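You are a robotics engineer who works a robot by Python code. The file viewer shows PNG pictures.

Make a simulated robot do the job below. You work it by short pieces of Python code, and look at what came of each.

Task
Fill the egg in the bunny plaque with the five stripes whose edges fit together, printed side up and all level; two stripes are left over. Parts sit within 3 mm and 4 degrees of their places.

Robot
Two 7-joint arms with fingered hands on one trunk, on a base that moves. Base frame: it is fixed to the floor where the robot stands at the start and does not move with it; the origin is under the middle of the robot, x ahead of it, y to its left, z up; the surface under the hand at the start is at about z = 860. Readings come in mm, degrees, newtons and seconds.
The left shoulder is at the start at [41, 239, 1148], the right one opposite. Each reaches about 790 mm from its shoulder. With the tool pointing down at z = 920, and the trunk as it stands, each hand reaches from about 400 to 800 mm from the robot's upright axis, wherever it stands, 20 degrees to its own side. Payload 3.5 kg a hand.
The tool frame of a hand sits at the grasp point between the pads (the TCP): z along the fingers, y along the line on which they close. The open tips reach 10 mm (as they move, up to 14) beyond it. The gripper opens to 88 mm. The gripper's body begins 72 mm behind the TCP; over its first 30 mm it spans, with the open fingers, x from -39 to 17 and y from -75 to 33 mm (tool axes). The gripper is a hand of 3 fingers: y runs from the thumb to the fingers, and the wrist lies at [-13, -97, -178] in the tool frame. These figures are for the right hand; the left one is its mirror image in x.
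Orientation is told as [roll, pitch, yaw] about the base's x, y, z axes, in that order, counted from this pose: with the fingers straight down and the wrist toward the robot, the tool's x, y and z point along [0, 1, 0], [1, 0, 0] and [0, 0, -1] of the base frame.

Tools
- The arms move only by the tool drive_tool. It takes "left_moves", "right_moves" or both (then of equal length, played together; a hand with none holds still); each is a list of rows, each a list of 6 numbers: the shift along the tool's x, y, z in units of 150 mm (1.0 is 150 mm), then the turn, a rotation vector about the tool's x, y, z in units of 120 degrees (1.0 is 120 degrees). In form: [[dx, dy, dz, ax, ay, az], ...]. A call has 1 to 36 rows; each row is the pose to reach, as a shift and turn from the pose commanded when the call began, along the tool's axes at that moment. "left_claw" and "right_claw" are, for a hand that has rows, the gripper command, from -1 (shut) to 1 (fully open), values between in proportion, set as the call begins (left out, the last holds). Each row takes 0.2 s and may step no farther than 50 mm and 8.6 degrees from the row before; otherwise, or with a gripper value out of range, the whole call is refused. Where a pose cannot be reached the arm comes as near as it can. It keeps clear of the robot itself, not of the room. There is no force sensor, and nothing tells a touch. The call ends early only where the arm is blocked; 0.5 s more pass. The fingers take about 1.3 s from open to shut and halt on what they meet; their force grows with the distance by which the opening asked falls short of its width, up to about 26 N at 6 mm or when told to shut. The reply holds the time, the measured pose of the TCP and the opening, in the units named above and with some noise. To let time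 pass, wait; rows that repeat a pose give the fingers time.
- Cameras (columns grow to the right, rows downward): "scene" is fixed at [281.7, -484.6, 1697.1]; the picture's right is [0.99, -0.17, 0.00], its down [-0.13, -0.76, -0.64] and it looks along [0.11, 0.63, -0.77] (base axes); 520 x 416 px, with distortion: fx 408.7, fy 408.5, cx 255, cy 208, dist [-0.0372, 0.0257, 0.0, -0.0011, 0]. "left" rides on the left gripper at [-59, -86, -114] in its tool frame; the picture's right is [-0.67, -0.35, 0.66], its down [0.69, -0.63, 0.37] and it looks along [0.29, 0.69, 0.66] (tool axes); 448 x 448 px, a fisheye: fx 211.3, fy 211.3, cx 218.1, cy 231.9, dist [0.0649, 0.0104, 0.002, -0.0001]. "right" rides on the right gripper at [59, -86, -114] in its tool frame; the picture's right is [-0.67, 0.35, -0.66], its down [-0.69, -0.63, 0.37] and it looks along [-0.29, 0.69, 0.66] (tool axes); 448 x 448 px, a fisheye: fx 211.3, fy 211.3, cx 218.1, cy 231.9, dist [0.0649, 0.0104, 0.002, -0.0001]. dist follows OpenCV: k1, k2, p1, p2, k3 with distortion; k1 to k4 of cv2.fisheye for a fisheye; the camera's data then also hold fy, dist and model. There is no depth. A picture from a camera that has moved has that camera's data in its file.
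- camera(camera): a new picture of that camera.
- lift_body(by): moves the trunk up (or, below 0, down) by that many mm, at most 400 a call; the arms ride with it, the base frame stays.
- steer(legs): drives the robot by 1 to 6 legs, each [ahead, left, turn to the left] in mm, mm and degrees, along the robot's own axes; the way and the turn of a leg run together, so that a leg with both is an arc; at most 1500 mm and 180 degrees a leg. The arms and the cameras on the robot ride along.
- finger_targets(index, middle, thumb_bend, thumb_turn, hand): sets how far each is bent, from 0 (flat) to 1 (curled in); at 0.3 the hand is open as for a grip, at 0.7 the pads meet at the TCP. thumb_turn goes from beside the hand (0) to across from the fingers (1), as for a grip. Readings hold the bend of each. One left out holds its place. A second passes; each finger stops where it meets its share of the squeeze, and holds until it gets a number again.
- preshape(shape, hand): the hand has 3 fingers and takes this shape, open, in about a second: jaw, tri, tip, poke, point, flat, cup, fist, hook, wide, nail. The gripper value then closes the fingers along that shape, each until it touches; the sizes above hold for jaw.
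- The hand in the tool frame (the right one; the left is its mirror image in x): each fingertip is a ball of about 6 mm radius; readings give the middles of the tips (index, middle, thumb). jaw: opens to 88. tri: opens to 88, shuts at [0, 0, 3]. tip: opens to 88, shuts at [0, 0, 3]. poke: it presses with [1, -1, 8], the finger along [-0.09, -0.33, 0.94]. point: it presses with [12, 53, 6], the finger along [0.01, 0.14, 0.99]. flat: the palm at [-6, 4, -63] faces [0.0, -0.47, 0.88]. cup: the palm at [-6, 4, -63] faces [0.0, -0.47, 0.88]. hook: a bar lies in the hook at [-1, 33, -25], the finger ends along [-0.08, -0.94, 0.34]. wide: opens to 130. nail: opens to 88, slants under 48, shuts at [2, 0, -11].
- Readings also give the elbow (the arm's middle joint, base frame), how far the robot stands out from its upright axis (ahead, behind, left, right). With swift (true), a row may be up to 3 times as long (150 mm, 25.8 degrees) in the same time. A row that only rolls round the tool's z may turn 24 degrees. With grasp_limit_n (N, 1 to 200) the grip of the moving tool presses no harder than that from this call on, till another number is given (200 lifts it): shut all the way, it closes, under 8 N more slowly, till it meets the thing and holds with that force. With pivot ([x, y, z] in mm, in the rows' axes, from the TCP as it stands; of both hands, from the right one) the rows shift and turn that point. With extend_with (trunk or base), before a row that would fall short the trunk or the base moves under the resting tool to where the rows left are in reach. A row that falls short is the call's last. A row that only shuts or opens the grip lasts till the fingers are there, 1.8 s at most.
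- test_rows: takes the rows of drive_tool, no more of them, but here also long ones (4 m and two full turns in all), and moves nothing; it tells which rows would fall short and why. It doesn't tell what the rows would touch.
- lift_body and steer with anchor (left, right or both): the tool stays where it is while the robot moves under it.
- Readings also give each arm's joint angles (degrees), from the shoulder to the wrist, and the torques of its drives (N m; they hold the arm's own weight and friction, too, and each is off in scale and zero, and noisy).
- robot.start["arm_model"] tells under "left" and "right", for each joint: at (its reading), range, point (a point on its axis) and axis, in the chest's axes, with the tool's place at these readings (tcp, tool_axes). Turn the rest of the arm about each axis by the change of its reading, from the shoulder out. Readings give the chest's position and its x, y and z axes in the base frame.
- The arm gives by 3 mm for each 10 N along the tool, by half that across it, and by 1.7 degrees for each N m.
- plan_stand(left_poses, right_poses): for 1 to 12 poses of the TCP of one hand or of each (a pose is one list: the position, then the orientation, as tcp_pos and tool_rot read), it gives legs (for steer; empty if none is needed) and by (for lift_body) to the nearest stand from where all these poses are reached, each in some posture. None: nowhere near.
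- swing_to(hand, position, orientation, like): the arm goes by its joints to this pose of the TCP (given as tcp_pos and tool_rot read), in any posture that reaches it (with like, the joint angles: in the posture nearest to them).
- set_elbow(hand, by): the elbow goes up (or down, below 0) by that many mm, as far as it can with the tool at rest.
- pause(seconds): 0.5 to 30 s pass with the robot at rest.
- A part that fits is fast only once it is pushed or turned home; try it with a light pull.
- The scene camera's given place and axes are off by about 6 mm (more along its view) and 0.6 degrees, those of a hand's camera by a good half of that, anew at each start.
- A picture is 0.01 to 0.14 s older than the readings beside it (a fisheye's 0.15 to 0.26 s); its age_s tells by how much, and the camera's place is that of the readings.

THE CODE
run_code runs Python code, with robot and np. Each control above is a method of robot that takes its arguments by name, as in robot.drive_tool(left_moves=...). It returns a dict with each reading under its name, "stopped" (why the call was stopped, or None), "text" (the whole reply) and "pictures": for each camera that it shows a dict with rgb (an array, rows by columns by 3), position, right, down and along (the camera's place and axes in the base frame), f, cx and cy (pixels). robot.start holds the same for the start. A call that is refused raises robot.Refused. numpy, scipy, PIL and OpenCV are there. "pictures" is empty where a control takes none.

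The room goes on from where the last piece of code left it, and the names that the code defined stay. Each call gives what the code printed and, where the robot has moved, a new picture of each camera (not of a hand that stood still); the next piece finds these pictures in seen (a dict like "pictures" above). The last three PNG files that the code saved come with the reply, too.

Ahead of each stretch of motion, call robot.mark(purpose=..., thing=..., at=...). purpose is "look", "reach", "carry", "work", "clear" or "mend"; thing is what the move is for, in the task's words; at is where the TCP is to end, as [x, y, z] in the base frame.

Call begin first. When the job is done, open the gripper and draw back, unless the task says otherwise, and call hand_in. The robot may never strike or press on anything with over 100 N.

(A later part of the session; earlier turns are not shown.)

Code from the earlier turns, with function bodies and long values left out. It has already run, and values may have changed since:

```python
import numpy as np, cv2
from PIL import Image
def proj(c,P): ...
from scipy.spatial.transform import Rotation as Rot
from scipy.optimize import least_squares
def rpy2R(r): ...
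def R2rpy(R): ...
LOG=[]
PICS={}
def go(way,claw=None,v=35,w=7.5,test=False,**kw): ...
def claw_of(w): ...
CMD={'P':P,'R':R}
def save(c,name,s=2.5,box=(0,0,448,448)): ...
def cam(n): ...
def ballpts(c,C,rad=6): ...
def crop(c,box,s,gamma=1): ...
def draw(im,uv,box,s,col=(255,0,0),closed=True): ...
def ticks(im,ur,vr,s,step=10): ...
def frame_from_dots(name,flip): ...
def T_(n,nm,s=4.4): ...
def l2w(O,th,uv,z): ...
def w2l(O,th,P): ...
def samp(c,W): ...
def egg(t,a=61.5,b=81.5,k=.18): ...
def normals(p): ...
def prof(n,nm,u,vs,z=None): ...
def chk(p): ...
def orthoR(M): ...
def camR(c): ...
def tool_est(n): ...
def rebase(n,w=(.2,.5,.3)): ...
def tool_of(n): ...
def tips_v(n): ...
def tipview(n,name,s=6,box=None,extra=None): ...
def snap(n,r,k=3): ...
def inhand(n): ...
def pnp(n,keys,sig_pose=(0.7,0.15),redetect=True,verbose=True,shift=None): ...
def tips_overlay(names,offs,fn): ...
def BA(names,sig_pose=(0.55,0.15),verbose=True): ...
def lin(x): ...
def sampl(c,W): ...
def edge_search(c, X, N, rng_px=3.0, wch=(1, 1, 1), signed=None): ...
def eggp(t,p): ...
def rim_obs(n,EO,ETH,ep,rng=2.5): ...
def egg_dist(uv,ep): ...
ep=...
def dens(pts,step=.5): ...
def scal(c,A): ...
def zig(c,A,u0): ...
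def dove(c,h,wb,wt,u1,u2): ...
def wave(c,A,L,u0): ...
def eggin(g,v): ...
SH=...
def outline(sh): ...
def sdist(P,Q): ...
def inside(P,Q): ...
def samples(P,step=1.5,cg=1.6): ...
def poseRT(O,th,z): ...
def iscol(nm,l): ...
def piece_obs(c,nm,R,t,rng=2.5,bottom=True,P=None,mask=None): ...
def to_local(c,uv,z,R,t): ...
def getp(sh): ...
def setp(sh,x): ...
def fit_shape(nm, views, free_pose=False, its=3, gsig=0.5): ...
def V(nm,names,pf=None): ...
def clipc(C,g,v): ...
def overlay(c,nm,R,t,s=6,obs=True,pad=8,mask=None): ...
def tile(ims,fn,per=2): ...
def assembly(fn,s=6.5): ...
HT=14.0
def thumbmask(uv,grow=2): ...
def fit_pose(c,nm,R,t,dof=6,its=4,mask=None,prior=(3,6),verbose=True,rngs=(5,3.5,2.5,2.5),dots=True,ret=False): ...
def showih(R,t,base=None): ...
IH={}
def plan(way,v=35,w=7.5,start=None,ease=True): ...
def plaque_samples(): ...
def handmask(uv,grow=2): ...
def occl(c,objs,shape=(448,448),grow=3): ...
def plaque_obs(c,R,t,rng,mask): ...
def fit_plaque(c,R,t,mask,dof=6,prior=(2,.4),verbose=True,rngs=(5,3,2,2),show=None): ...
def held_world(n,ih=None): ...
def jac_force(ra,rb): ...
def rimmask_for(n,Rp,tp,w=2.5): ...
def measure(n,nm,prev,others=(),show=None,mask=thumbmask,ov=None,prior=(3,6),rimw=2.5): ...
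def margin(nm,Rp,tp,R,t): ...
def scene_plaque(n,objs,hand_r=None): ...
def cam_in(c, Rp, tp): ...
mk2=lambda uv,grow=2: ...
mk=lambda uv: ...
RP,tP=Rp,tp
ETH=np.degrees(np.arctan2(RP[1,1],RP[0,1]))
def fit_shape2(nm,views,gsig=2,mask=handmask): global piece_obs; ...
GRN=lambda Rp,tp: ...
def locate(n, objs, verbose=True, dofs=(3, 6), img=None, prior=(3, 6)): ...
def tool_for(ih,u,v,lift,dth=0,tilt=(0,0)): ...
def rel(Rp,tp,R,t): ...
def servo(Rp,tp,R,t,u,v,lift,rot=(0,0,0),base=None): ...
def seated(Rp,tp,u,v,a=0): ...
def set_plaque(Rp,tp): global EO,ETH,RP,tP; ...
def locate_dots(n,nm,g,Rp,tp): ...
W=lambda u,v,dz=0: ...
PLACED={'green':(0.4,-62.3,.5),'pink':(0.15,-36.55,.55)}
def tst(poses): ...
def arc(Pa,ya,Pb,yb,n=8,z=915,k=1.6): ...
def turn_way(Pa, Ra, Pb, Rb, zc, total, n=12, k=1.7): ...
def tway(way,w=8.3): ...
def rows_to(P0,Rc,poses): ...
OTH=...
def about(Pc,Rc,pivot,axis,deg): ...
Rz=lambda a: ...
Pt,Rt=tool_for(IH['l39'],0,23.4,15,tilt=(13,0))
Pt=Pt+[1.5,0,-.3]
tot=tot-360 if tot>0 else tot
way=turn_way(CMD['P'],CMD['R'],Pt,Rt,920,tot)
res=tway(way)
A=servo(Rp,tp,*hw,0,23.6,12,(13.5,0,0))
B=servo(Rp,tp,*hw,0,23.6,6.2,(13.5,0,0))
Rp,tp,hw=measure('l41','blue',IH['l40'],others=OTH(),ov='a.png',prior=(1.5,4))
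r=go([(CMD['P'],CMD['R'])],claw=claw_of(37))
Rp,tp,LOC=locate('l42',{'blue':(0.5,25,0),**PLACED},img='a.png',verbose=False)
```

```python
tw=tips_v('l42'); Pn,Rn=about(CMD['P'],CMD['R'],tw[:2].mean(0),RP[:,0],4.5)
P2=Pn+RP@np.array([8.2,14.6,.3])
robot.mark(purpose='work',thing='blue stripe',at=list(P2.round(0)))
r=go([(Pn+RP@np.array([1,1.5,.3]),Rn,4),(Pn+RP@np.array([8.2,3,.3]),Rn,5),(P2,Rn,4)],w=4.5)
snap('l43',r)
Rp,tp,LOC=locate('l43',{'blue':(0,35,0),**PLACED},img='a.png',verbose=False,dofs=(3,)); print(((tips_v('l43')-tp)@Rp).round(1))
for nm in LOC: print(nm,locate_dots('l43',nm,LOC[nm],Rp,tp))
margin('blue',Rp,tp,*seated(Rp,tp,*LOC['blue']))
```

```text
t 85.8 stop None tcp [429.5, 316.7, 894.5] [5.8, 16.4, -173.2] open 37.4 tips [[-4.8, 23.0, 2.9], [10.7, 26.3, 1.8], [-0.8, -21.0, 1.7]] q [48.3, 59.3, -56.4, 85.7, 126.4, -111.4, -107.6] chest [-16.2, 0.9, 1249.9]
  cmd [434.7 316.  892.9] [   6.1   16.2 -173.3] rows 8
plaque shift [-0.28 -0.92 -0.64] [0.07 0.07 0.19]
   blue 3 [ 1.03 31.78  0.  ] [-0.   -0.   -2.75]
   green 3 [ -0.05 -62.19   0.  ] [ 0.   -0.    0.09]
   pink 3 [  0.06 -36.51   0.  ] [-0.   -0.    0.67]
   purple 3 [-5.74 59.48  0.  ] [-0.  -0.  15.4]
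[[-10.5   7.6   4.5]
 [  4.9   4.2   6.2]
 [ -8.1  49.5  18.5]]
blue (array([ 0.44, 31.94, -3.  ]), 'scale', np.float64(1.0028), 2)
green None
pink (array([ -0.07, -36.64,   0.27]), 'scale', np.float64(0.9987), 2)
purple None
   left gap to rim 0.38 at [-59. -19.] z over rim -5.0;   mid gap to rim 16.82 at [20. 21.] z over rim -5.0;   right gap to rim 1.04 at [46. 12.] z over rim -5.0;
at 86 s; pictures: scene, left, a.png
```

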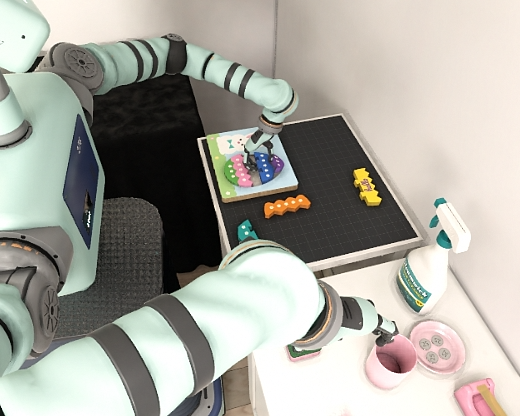

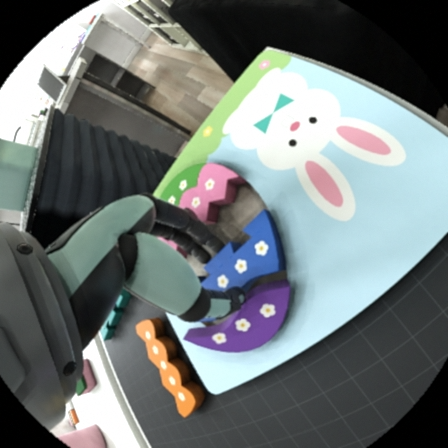

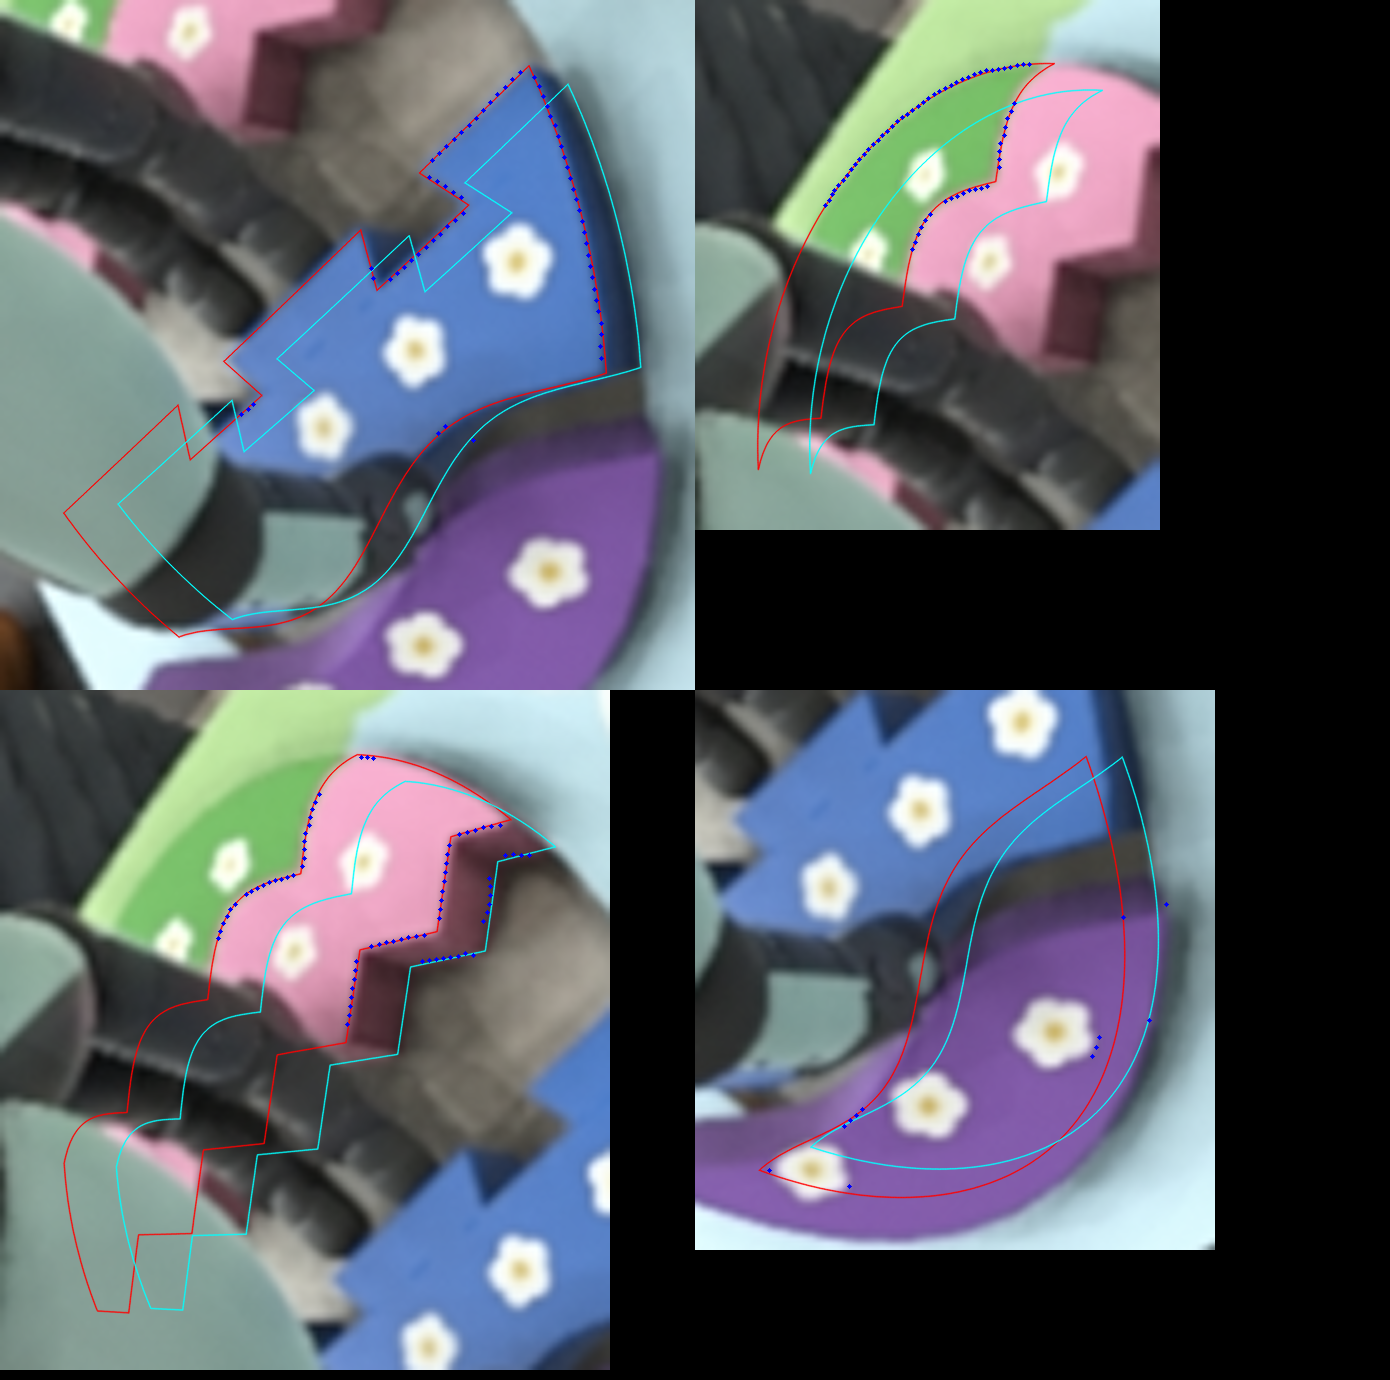

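```python
c=cam('l43'); save(PICS['l43'],'a.png',6,(140,190,330,380))
cpl=cam_in(c,Rp,tp)
uvs=np.array([[267.5,311],[243,325.5],[219.5,338]]); L=np.array([[-20,0,0],[0,0,0],[20,0,0.]])
def f(x):
    R=Rot.from_rotvec(np.radians(x[3:])).as_matrix(); return np.r_[(proj(cpl,L@R.T+x[:3])-uvs).ravel()/.5,(x-[0,63,15,-25,0,0])/[5,5,5,8,8,8]]
x=least_squares(f,np.array([0,63,15,-25,0,0.])).x; print(x.round(1))
Rq=Rp@Rot.from_rotvec(np.radians(x[3:])).as_matrix(); tq=tp+Rp@x[:3]
Rq,tq=fit_pose(c,'purple',Rq,tq,mask=lambda uv,grow=2: handmask(uv,2),prior=(5,15),its=6,rngs=(8,6,4,3,2.5)); print([q.round(1) for q in rel(Rp,tp,Rq,tq)]); margin('purple',Rp,tp,Rq,tq)
P=outline(SH['purple']); X=(np.c_[P,np.full(len(P),-HT)]@Rq.T+tq-tp)@Rp; print(X[::40].round(1))
Image.fromarray(overlay(c,'purple',Rq,tq,7,mask=handmask,pad=15)).save('b.png')
jac_force(LOG[-2],LOG[-1])
cs=scene_plaque('s43',[]); Image.fromarray(crop(cs,np.array([215,130,305,200]),11)).save('c.png')
```

```text
[  1.   68.1  17.4 -24.9  -9.5  -7.4]
purple n 112 dots 3 med px 0.15 sd [0.14 0.17 0.41 0.39 0.51 0.28]
[array([ 1.9, 67.1,  6.6]), array([-25.1, -11.5,  -6.7])]
   left gap to rim 1.54 at [-41.  -5.] z over rim -3.5;   mid gap to rim -1.36 at [20. 15.] z over rim 1.3;   right gap to rim -1.53 at [26. 11.] z over rim 4.7;
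[[-36.1  59.2  -3.5]
 [-18.1  51.3   3.7]
 [  2.   53.6   6.4]
 [ 22.2  56.6   8.8]
 [ 40.6  48.9  16. ]
 [ 40.6  57.6  11.8]
 [ 29.9  70.4   3.5]
 [ 17.4  78.2  -2.6]
 [  3.7  80.5  -6.3]
 [-10.9  77.1  -7.4]
 [-25.9  68.3  -6. ]]
dtau [ 4.04 -0.12  2.3  -1.06 -1.81  0.38 -0.19] Jz [ 0.39  0.14  0.27  0.07  0.03 -0.    0.  ] F [12.4 -0.1 -2.3]
at 86 s; pictures: a.png, b.png, c.png
```

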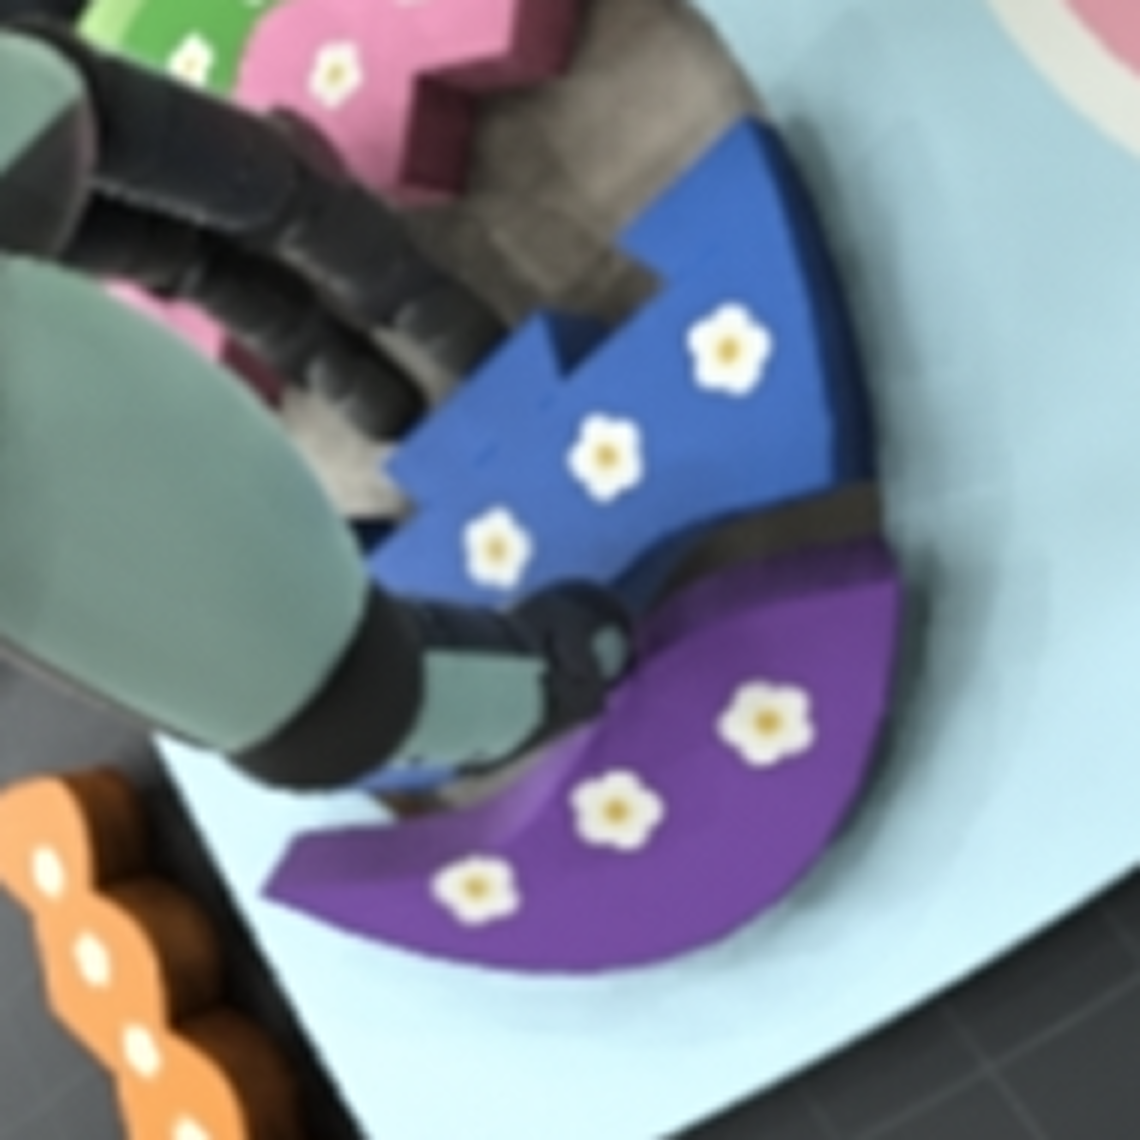

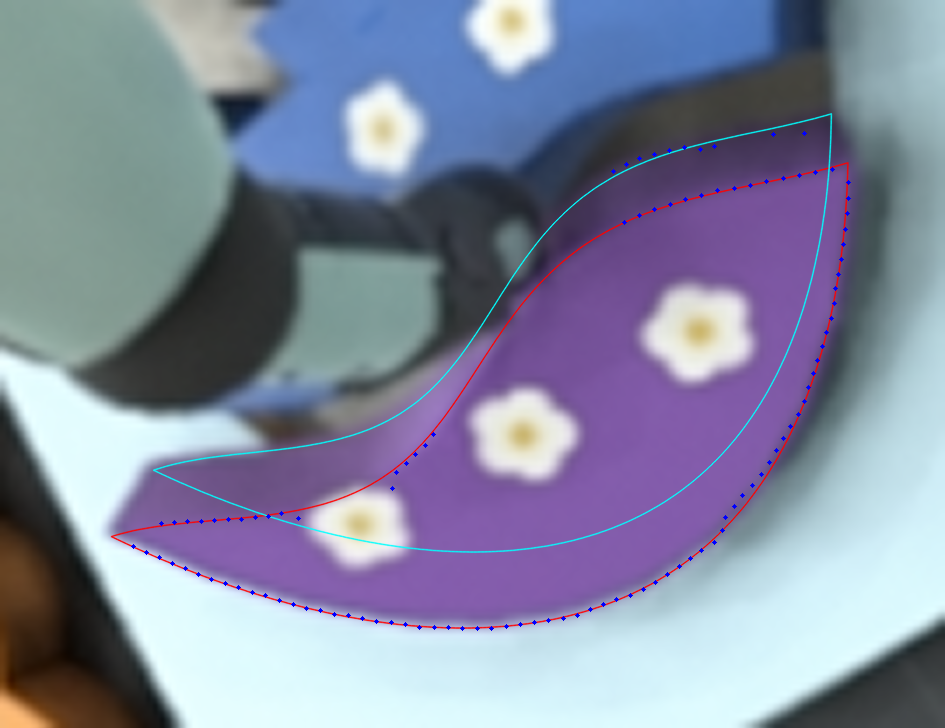

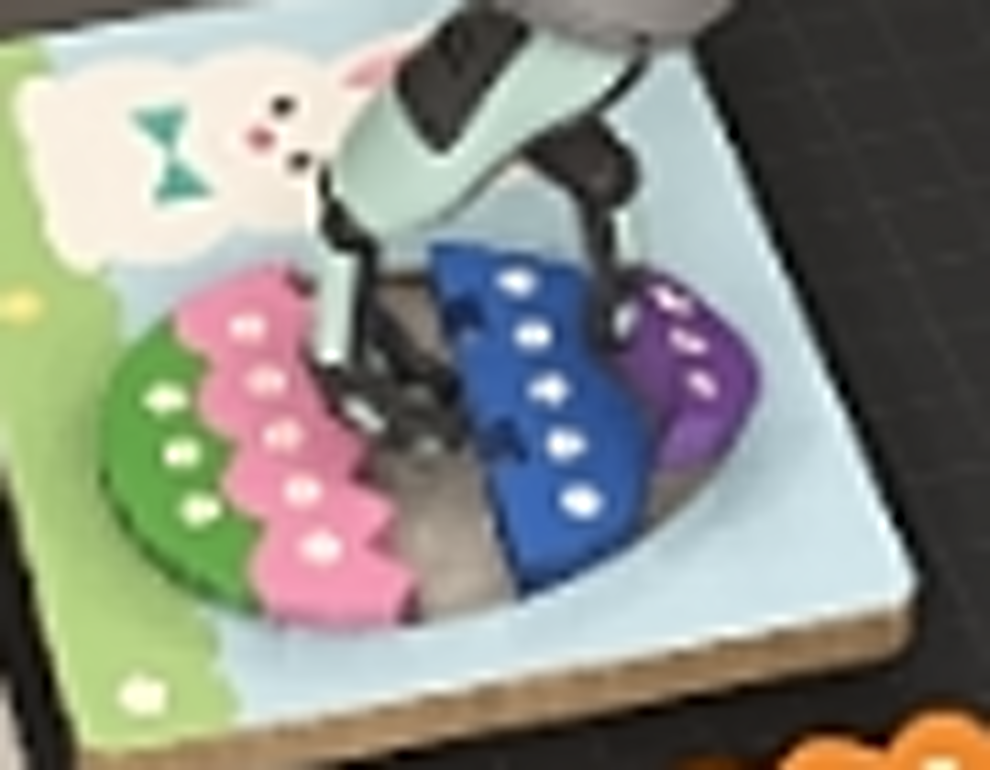

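```python
P2=CMD['P']+RP@np.array([0,-10.5,0])
robot.mark(purpose='mend',thing='purple stripe',at=list(P2.round(0)))
r=go([(P2,CMD['R'],7)],claw=claw_of(19))
snap('l44',r); save(PICS['l44'],'b.png',6,(140,190,330,380))
Rp,tp,LOC=locate('l44',{'blue':(0.5,32,-3),**PLACED},verbose=False,dofs=(3,6)); print(((tips_v('l44')-tp)@Rp).round(1))
for nm in LOC: print(nm,locate_dots('l44',nm,LOC[nm],Rp,tp))
jac_force(LOG[-3],LOG[-1])
```

```text
t 87.0 stop None tcp [423.9, 314.5, 893.5] [6.1, 16.4, -173.2] open 20.7 tips [[-4.9, 14.5, 3.4], [8.9, 15.8, 3.0], [0.4, -13.4, 1.5]] q [47.4, 60.3, -56.3, 88.2, 126.1, -110.7, -107.0] chest [-13.4, 0.5, 1250.4]
  cmd [424.2 315.2 892.9] [   6.1   16.2 -173.3] rows 3
plaque shift [ 1.95 -1.49 -0.5 ] [-0.07  0.04  0.48]
   blue 3 [ 1.07 31.61  0.  ] [ 0.  -0.  -3.1]
   blue 6 [ 1.08 31.59 -1.07] [ 1.29  0.98 -2.87]
   green 3 [ -0.07 -62.14  -0.  ] [0.   0.   0.55]
   green 6 [ -1.35 -59.86   2.08] [ 0.73  1.95 -1.52]
   pink 3 [  0.02 -36.49  -0.  ] [-0.  -0.   0.7]
   pink 6 [  0.57 -37.65  -1.25] [-0.52 -0.52  0.9 ]
   purple 3 [ 6.76 61.96 -0.  ] [ -0.    -0.   -12.03]
   purple 6 [ 3.5  62.55  6.42] [-14.51  -3.96  -7.36]
[[-10.    7.6   5.4]
 [  3.7   6.2   6.8]
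 [ -5.7  33.8  15.7]]
blue (array([ 0.05, 31.17, -4.26]), 'scale', np.float64(0.9927), 2)
green None
pink (array([ -0.07, -36.7 ,   0.23]), 'scale', np.float64(0.9992), 2)
purple (array([ 7.51, 62.44, -7.35]), 'scale', np.float64(1.1423), 3)
dtau [ 1.47  1.24  0.67 -0.5  -0.74 -0.11  0.01] Jz [ 0.38  0.14  0.27  0.07  0.03 -0.    0.  ] F [2.5 1.8 1.5]
at 87 s; pictures: scene, left, b.png
```

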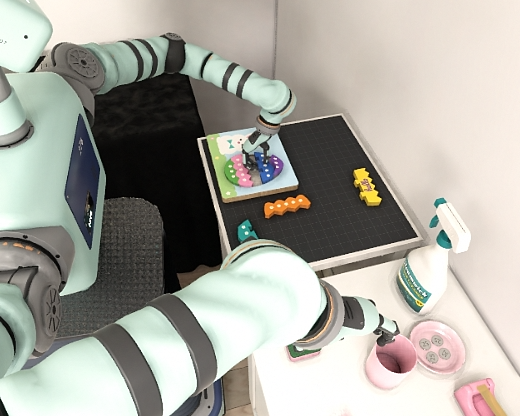

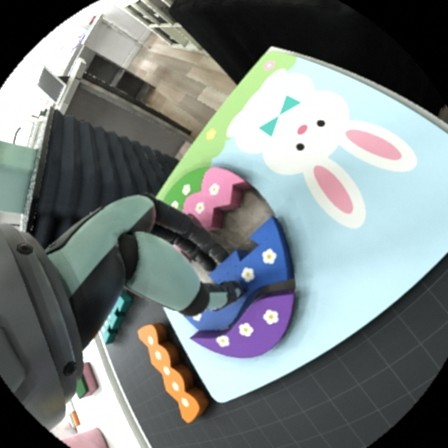

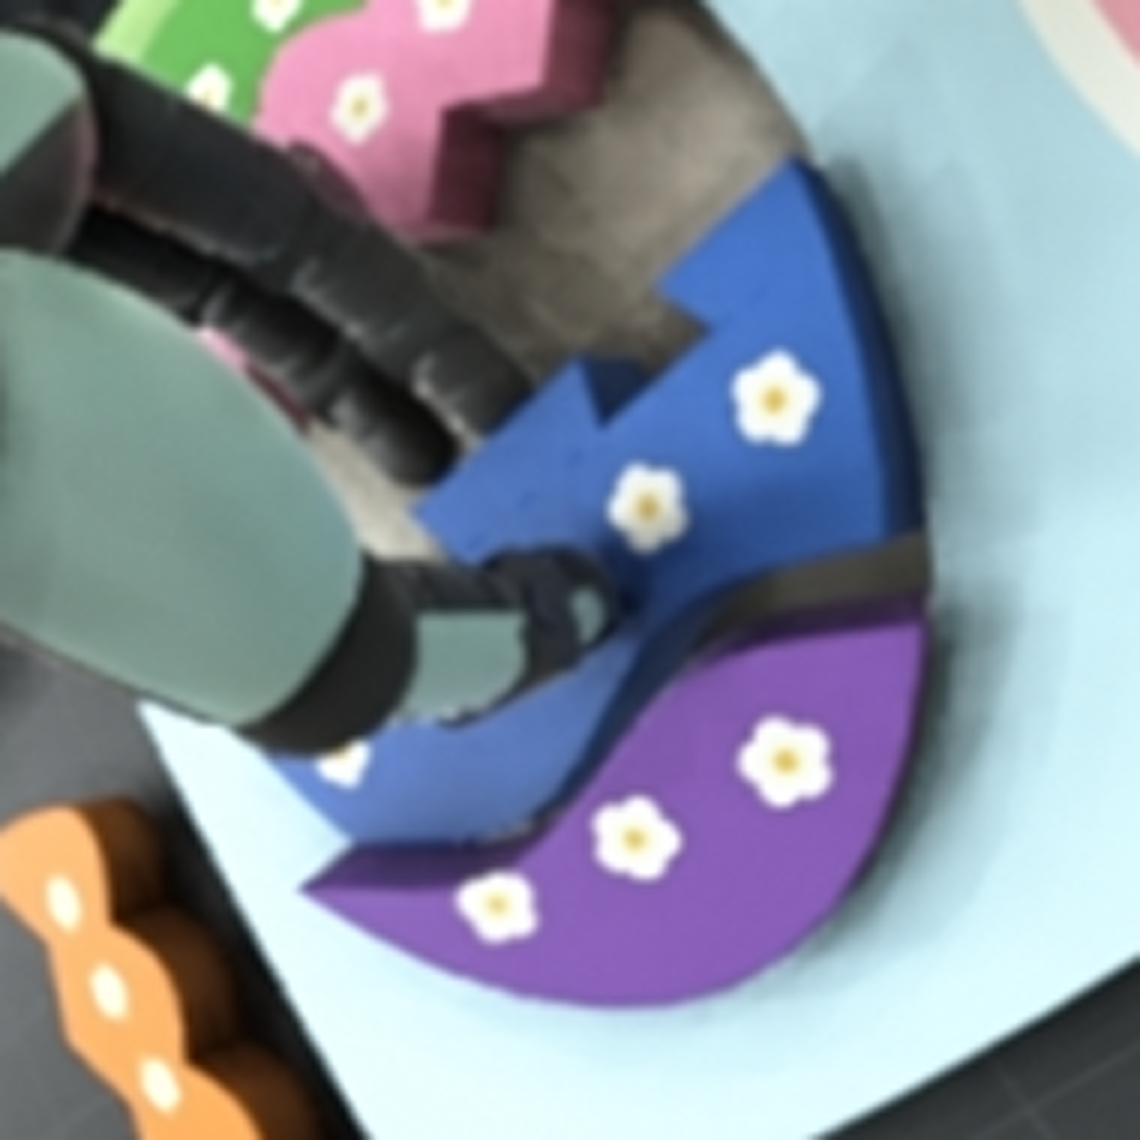

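```python
snap('l45',r); print(np.abs(PICS['l45']['rgb']-PICS['l44']['rgb']).mean())
c=cam('l44'); cs=scene_plaque('s44',[])
g=rel(Rp,tp,Rq,tq)
Rq=Rp@Rot.from_rotvec(np.radians([-14.5,-4,-7.4])).as_matrix(); tq=tp+Rp@np.array([3.5,62.5,15.4])
Rq,tq=fit_pose(c,'purple',Rq,tq,mask=lambda uv,grow=2: handmask(uv,2),prior=(5,15),its=5,rngs=(4,3,2.5)); print([q.round(1) for q in rel(Rp,tp,Rq,tq)]); margin('purple',Rp,tp,Rq,tq)
P=outline(SH['purple']); X=(np.c_[P,np.full(len(P),-HT)]@Rq.T+tq-tp)@Rp
Rb_,tb_=seated(np.eye(3),np.zeros(3),0.7,31.6,-3.1); PB=(np.c_[outline(SH['blue']),np.zeros(len(outline(SH['blue'])))]@Rb_.T+tb_)[:,:2]
print(np.c_[P,X,egg_dist(X[:,:2],ep),sdist(PB,X[:,:2])][::22].round(1))
Image.fromarray(overlay(c,'purple',Rq,tq,7,mask=handmask,pad=15)).save('b.png')
Rs,ts=fit_plaque(cs,RP,tP,lambda uv: (uv[:,0]>222)&(uv[:,0]<288)&(uv[:,1]<188),dof=3,prior=(3,1),rngs=(2,1.5,1.5)); print((ts-tP).round(2),np.degrees(Rot.from_matrix(Rs@RP.T).as_rotvec()).round(2))
box=np.array([235,135,305,195]); im=crop(cs,box,14); csp=cam_in(cs,Rs,ts); Xt=(np.c_[P,0*P[:,0]]@Rq.T+tq-tp)@Rp
draw(im,proj(csp,Xt),box,14); Image.fromarray(im).save('c.png')
```

```text
3.1957684
purple n 97 dots 3 med px 0.14 sd [0.23 0.13 0.47 0.45 0.54 0.24]
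[array([ 3.8, 62.5,  6. ]), array([-14.2,  -4.2,  -7.3])]
   left gap to rim 1.68 at [-41.  -5.] z over rim -0.9;   mid gap to rim -0.0 at [20. 15.] z over rim -0.5;   right gap to rim -0.07 at [25. 12.] z over rim 0.7;
[[-40.6  -5.2 -36.3  58.8  -0.9  -1.7   6.2]
 [-30.   -9.7 -26.4  53.2   1.1 -12.9   5.6]
 [-19.  -12.7 -15.9  49.    2.8 -23.5   4.6]
 [ -8.  -11.1  -4.8  49.2   3.4 -30.8   2.9]
 [  3.   -6.6   6.7  52.3   3.3 -27.2   1.9]
 [ 14.   -3.4  18.   54.1   3.5 -18.5   1.7]
 [ 25.   -4.8  28.7  51.4   4.8 -12.2   1.5]
 [ 36.   -9.4  39.   45.8   6.9  -6.9   0.9]
 [ 44.6 -11.3  47.2  42.9   8.1  -1.1   1.3]
 [ 38.1  -1.8  42.1  52.8   5.2  -0.5   8.5]
 [ 31.1   6.3  36.3  61.4   2.7  -0.   13.6]
 [ 23.7  12.8  29.8  68.5   0.5   0.1  18. ]
 [ 16.1  17.5  22.9  74.   -1.4  -0.2  22. ]
 [  8.3  20.5  15.5  77.7  -2.7  -0.7  25.4]
 [  0.4  21.5   7.9  79.6  -3.7  -1.6  28.1]
 [ -7.5  20.7  -0.1  79.7  -4.2  -2.5  30. ]
 [-15.4  17.9  -8.2  78.   -4.2  -3.1  31. ]
 [-23.1  13.3 -16.4  74.5  -3.8  -3.2  29.1]
 [-30.5   6.9 -24.6  69.2  -2.9  -2.9  20.8]
 [-37.5  -1.  -32.6  62.4  -1.6  -2.1  11.1]]
plaque ['fY', 'fP', 'fW'] res by kind [(3, 77, 0.02), (4, 28, -0.0)] dots [-0.1  0.  -0.1 -0.   0.  -0. ] sd [0.5  0.14 0.11]
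[ 0.26 -1.91  0.  ] [0.   0.   0.33]
at 87 s; pictures: b.png, c.png
```

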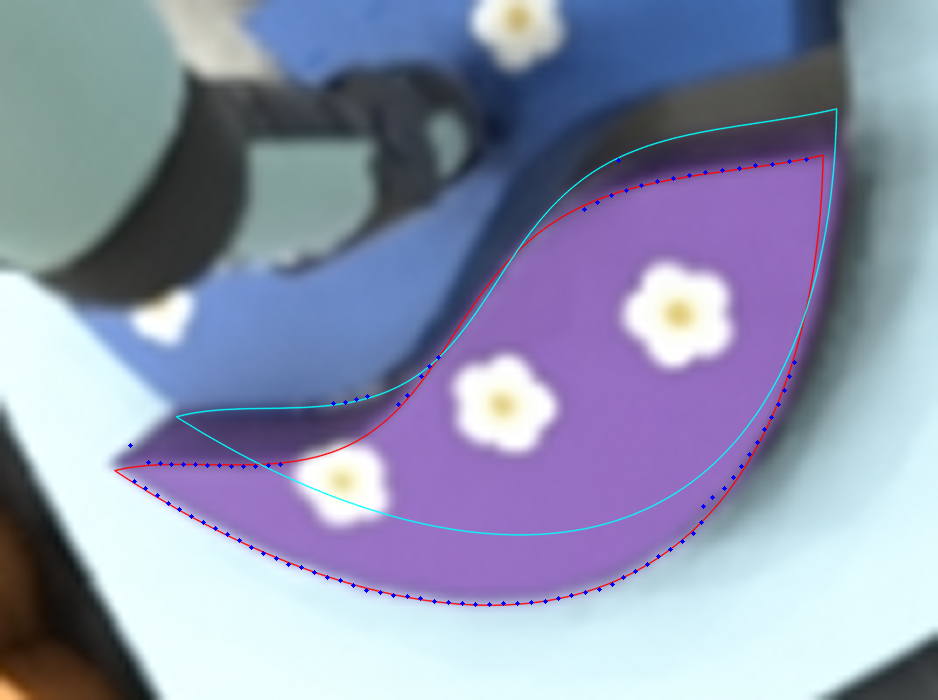

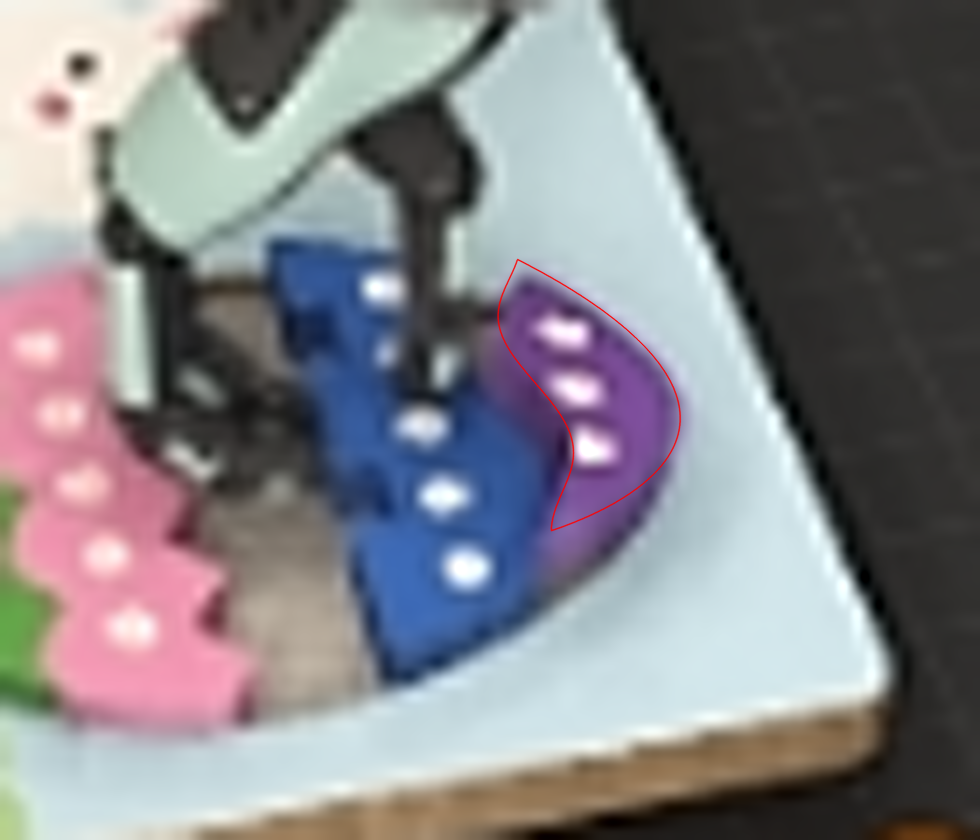

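```python
P0_=CMD['P'].copy(); Wd=lambda du,dv,dz: P0_+RP@np.array([du,dv,dz]); R_=CMD['R'].copy()
robot.mark(purpose='mend',thing='blue stripe',at=list(Wd(20,-7,-1.8).round(0)))
r=go([(Wd(2,-2,2),R_,4),(Wd(20,-1.5,2),R_,10),(Wd(20,-1.5,-1.8),R_,2.5),(Wd(20,-7,-1.8),R_,2.5)])
snap('l46',r); save(PICS['l46'],'b.png',6,(140,190,330,380))
Rp,tp,LOC=locate('l46',{'blue':(0.5,28,-3),'purple':(2,59,-5),'pink':PLACED['pink']},verbose=False,dofs=(3,6)); print(((tips_v('l46')-tp)@Rp).round(1))
for nm in LOC: print(nm,locate_dots('l46',nm,LOC[nm],Rp,tp))
jac_force(LOG[-2],LOG[-1])
```

```text
t 89.3 stop None tcp [417.5, 294.2, 893.3] [6.0, 16.4, -173.3] open 17.3 tips [[-4.8, 15.4, 4.1], [9.0, 13.9, 3.0], [0.1, -17.0, 3.1]] q [47.8, 59.4, -57.1, 90.9, 125.3, -109.7, -103.7] chest [-12.9, 0.2, 1250.4]
  cmd [418.8 294.7 891.1] [   6.1   16.2 -173.3] rows 9
plaque shift [ 1.39 -1.8  -0.55] [0.14 0.03 0.37]
   blue 3 [-1.56 30.95 -0.  ] [ 0.   -0.    5.43]
   blue 6 [ 1.76 33.2  -0.54] [ 1.32  0.76 -3.61]
   purple 3 [ 6.98 62.26 -0.  ] [ 0.   -0.   -5.33]
   purple 6 [ 3.11 62.84  5.91] [-15.64  -4.96  -5.13]
   pink 3 [  0.01 -36.66  -0.  ] [-0.    0.    0.35]
   pink 6 [  0.31 -37.4   -0.87] [-0.26 -0.86  0.8 ]
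[[ 9.5 -0.5  4.2]
 [23.1  0.6  7.1]
 [13.3 30.3 14.8]]
blue None
purple (array([ 6.22, 63.07, -4.63]), 'scale', np.float64(1.116), 3)
pink (array([ -0.24, -36.98,  -0.32]), 'scale', np.float64(0.9945), 3)
dtau [-3.24 -1.85 -1.06 -0.06  0.33  0.   -0.02] Jz [ 0.37  0.12  0.27  0.08  0.03 -0.    0.  ] F [-1.1 -1.8 -6.7]
at 89 s; pictures: scene, left, b.png
```

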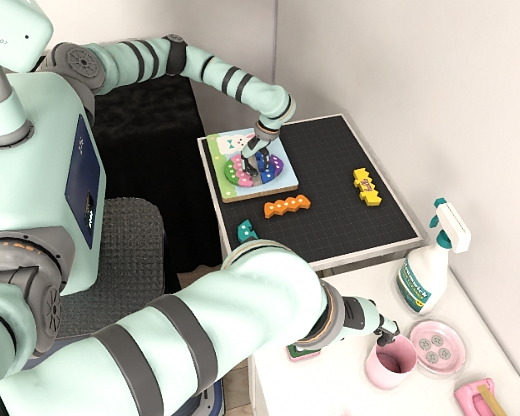

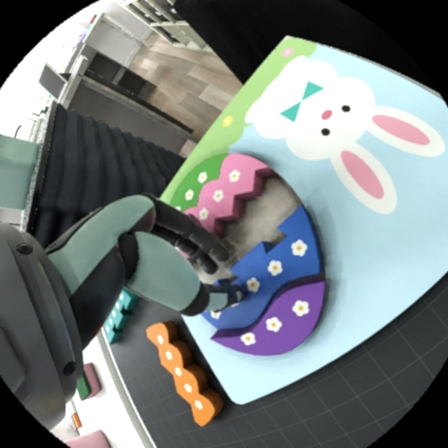

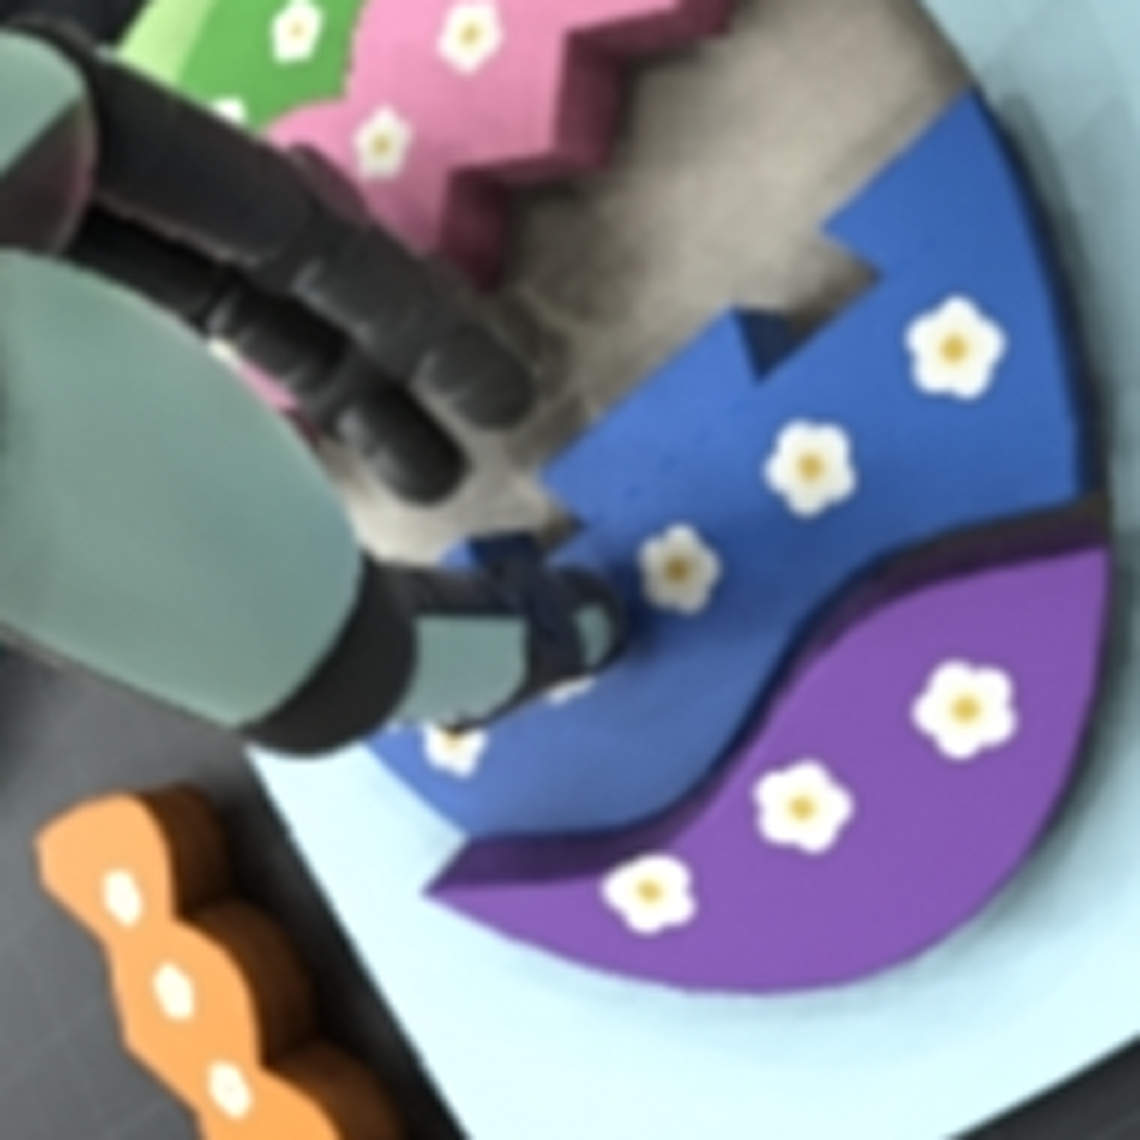

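```python
c=cam('l46'); cpl=cam_in(c,Rp,tp); print('camera',cpl['position'].round(0), r['left_bend'])
Rb_,tb_=fit_pose(c,'blue',*seated(Rp,tp,1.5,33.3,-3.4),dof=3,mask=lambda uv,grow=2: handmask(uv,2),rngs=(2.5,2,2)); qb=rel(Rp,tp,Rb_,tb_); print(qb); margin('blue',Rp,tp,Rb_,tb_)
print(locate_dots('l46','blue',(qb[0][0],qb[0][1],qb[1][2]),Rp,tp))
Rq=Rp@Rot.from_rotvec(np.radians([-15.6,-5,-5.1])).as_matrix(); tq=tp+Rp@np.array([3.1,62.8,14.9])
Rq,tq=fit_pose(c,'purple',Rq,tq,mask=lambda uv,grow=2: handmask(uv,2),prior=(5,15),its=4,rngs=(2.5,2,2)); print([q.round(1) for q in rel(Rp,tp,Rq,tq)]); margin('purple',Rp,tp,Rq,tq)
P=outline(SH['purple']); X=(np.c_[P,np.full(len(P),-HT)]@Rq.T+tq-tp)@Rp; B=outline(SH['blue']); PB=((np.c_[B,0*B[:,0]]@Rb_.T+tb_-tp)@Rp)
print(np.c_[P,X,egg_dist(X[:,:2],ep),sdist(PB[:,:2],X[:,:2])][np.r_[0:150:25,150:185:6,200:420:40]].round(1))
box=np.array([200,295,280,350]); s=14; im=crop(c,box,s,.7); im2=im.copy()
draw(im,proj(cpl,PB),box,s,(0,255,0)); draw(im,proj(cpl,X),box,s,(255,255,0)); draw(im,proj(c,np.c_[P,0*P[:,0]]@Rq.T+tq),box,s)
Image.fromarray(np.vstack([im2,im])).save('a.png')
```

```text
camera [-62.  63. 138.] [0.61, 0.63, 0.62, 1.0]
blue n 118 dots 3 med px 0.18 sd [0.05 0.04 0.07]
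(array([ 1.71767932, 33.19288639,  0.        ]), array([-0.        , -0.        , -3.70297367]))
   left gap to rim 0.17 at [-59. -19.] z over rim -5.0;   mid gap to rim 15.34 at [20. 21.] z over rim -5.0;   right gap to rim -0.01 at [46. 12.] z over rim -5.0;
(array([ 1.08, 33.49, -3.96]), 'scale', np.float64(0.9981), 2)
purple n 106 dots 3 med px 0.17 sd [0.13 0.12 0.39 0.44 0.5  0.19]
[array([ 3.2, 62.8,  5.6]), array([-15.7,  -5.4,  -5.2])]
   left gap to rim 2.54 at [-41.  -5.] z over rim -1.6;   mid gap to rim -0.13 at [20. 15.] z over rim -0.8;   right gap to rim -0.44 at [31.  7.] z over rim 2.7;
[[-40.6  -5.2 -36.5  57.1  -1.6  -2.5   2.3]
 [-28.5 -10.3 -25.   51.3   1.  -15.2   2.3]
 [-16.  -12.7 -12.8  48.    2.9 -26.4   1.8]
 [ -3.5  -9.4  -0.1  50.3   3.3 -32.    1.1]
 [  9.   -4.4  12.8  54.1   3.3 -22.    0.9]
 [ 21.5  -3.9  25.3  53.6   4.5 -13.5   0.8]
 [ 34.   -8.5  37.2  48.2   7.   -7.1   0.7]
 [ 37.   -9.8  40.   46.8   7.7  -5.4   0.7]
 [ 40.  -10.9  42.9  45.4   8.3  -3.7   0.7]
 [ 43.  -11.9  45.8  44.3   8.8  -1.7   0.8]
 [ 45.1 -12.2  47.9  43.8   9.2  -0.1   1. ]
 [ 43.5  -9.5  46.5  46.6   8.3   0.    3.1]
 [ 37.5  -1.   41.4  55.1   5.4   0.3   8.7]
 [ 24.4  12.2  29.8  68.9   0.5   0.3  16.7]
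 [ 10.4  19.9  16.7  77.2  -3.   -0.6  23.5]
 [ -4.   21.3   2.6  79.7  -4.8  -2.4  28.2]
 [-18.2  16.4 -12.   76.1  -5.   -3.6  29.5]
 [-31.8   5.6 -26.6  66.8  -3.6  -3.4  15.4]]
at 89 s; pictures: a.png
```

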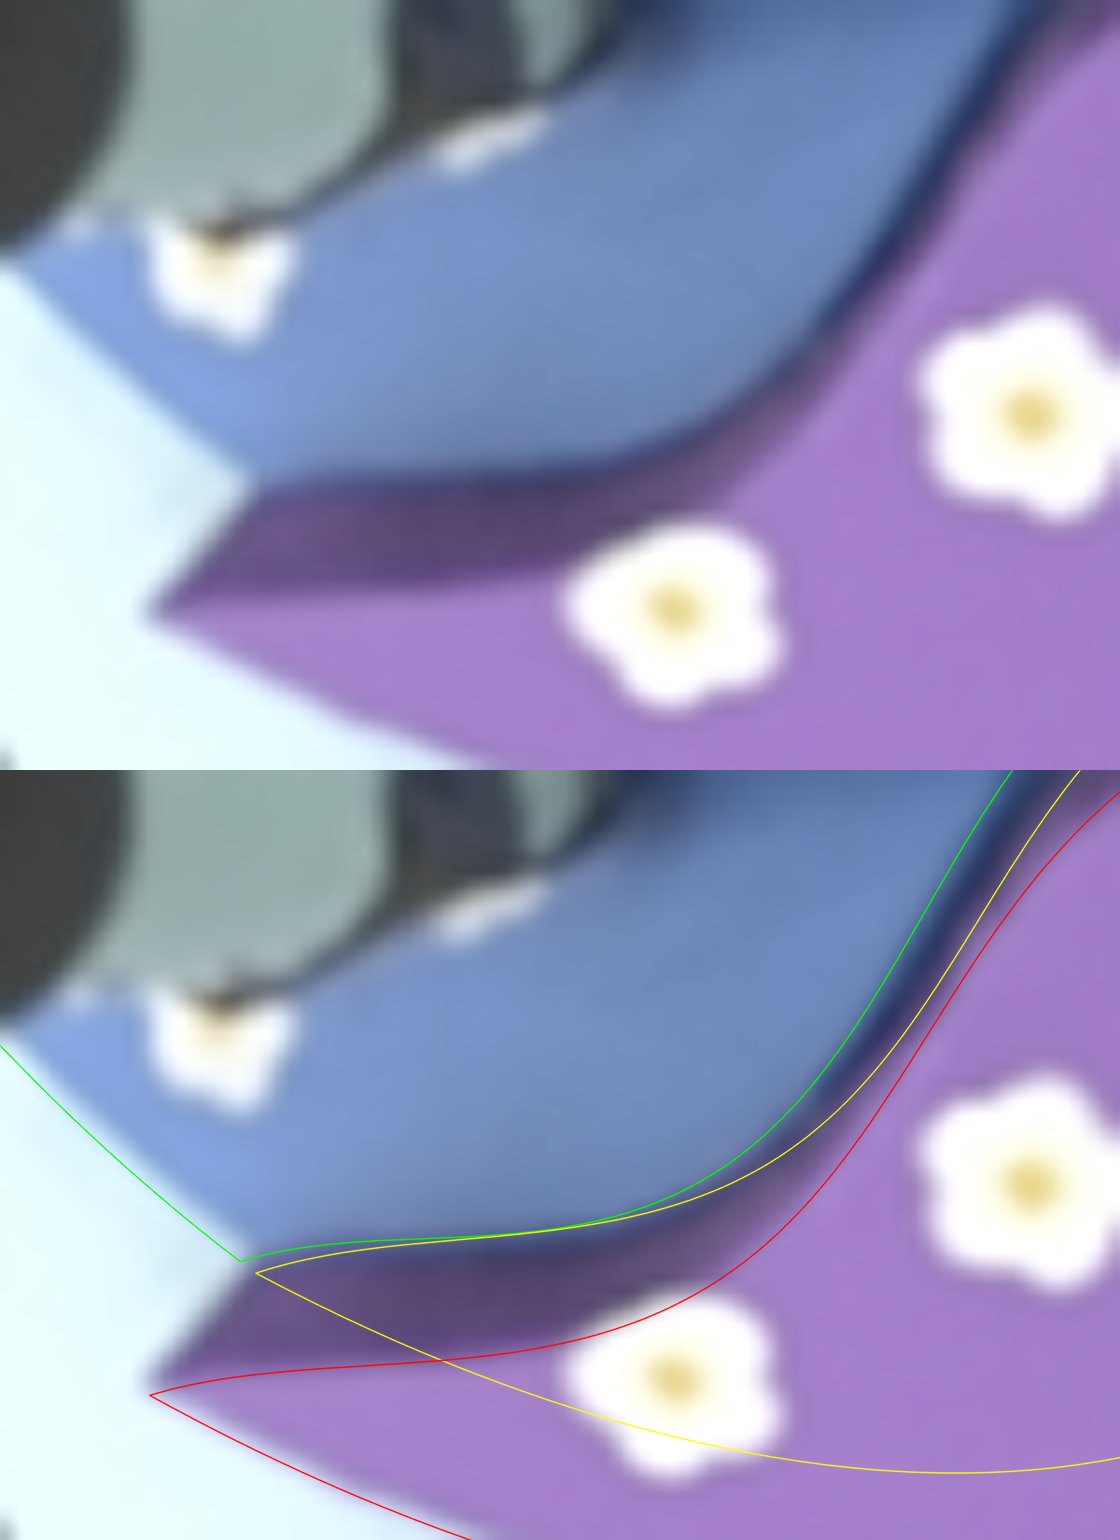

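```python
Pv,Rv=tool_of('l46'); cur=(Pv-tp)@Rp; print('tcp in plaque frame',cur.round(1))
OFF=np.array([0.5,0.3,-0.3])   # commanded minus seen, in free air
def cmd_at(u,v,z): return tp+Rp@np.array([u,v,z])+OFF
set_plaque(Rp,tp)
Rl=rpy2R([0,0,ETH-180]); print(cmd_at(*cur)-CMD['P'])
robot.mark(purpose='mend',thing='purple stripe',at=list(cmd_at(0,68,20).round(0)))
way=[(CMD['P']+[0,0,6],CMD['R'],6),(cmd_at(10,35,32),rpy2R([3,8,ETH-180]),15),(cmd_at(1,70.5,30),Rl,15),(cmd_at(1,70.5,24.5),Rl,4),(cmd_at(-.3,68,20),Rl,2)]
r=go(way,claw=claw_of(5))
snap('l47',r); save(PICS['l47'],'b.png',6,(140,190,330,380)); jac_force(LOG[-3],LOG[-1])
c=cam('l47'); om=occl(c,[(nm,*seated(RP,tP,*g)) for nm,g in {**PLACED,'blue':(1,32,-3)}.items()],grow=6); Rp,tp=fit_plaque(c,RP,tP,lambda uv: om(uv)|handmask(uv),prior=(3,.4)); print((tp-tP).round(1),((tips_v('l47')-tp)@Rp).round(1))
cs=scene_plaque('s47',[]); Image.fromarray(crop(cs,np.array([215,130,305,200]),11)).save('c.png')
```

```text
tcp in plaque frame [13.5 13.1 13. ]
[-0.66160336 -0.1550296   1.73167668]
t 91.9 stop None tcp [469.3, 313.5, 901.5] [-0.3, 0.1, -175.1] open 4.7 tips [[-4.9, 7.9, 4.4], [8.9, 7.8, 2.7], [0.2, -8.8, 2.1]] q [64.3, 42.8, -70.0, 50.3, 148.1, -135.6, -104.9] chest [-12.9, -0.3, 1249.1]
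  cmd [471.7 312.9 899.9] [   0.     0.  -175.1] rows 12
dtau [ 5.18 -1.02 -0.92 -0.5   0.   -0.06  0.  ] Jz [ 0.42  0.15  0.16  0.02  0.03 -0.03  0.01] F [ 8.2 -1.3  1.5]
plaque ['eyeL', 'eyeR', 'nose', 'fY', 'fP'] res by kind [(0, 2, -0.19), (1, 61, 0.15), (2, 10, -0.04), (3, 44, 0.04), (4, 77, -0.0)] dots [ 0.  -0.2 -0.  -0.2  0.  -0.2 -0.  -0.  -0.  -0.3] sd [0.14 0.09 0.15 0.06 0.1  0.05]
[-0.9  1.6  0. ] [[-4.6 59.3 16.2]
 [ 9.2 59.4 17.9]
 [ 0.4 76.  18.5]]
at 92 s; pictures: scene, left, b.png, c.png
```

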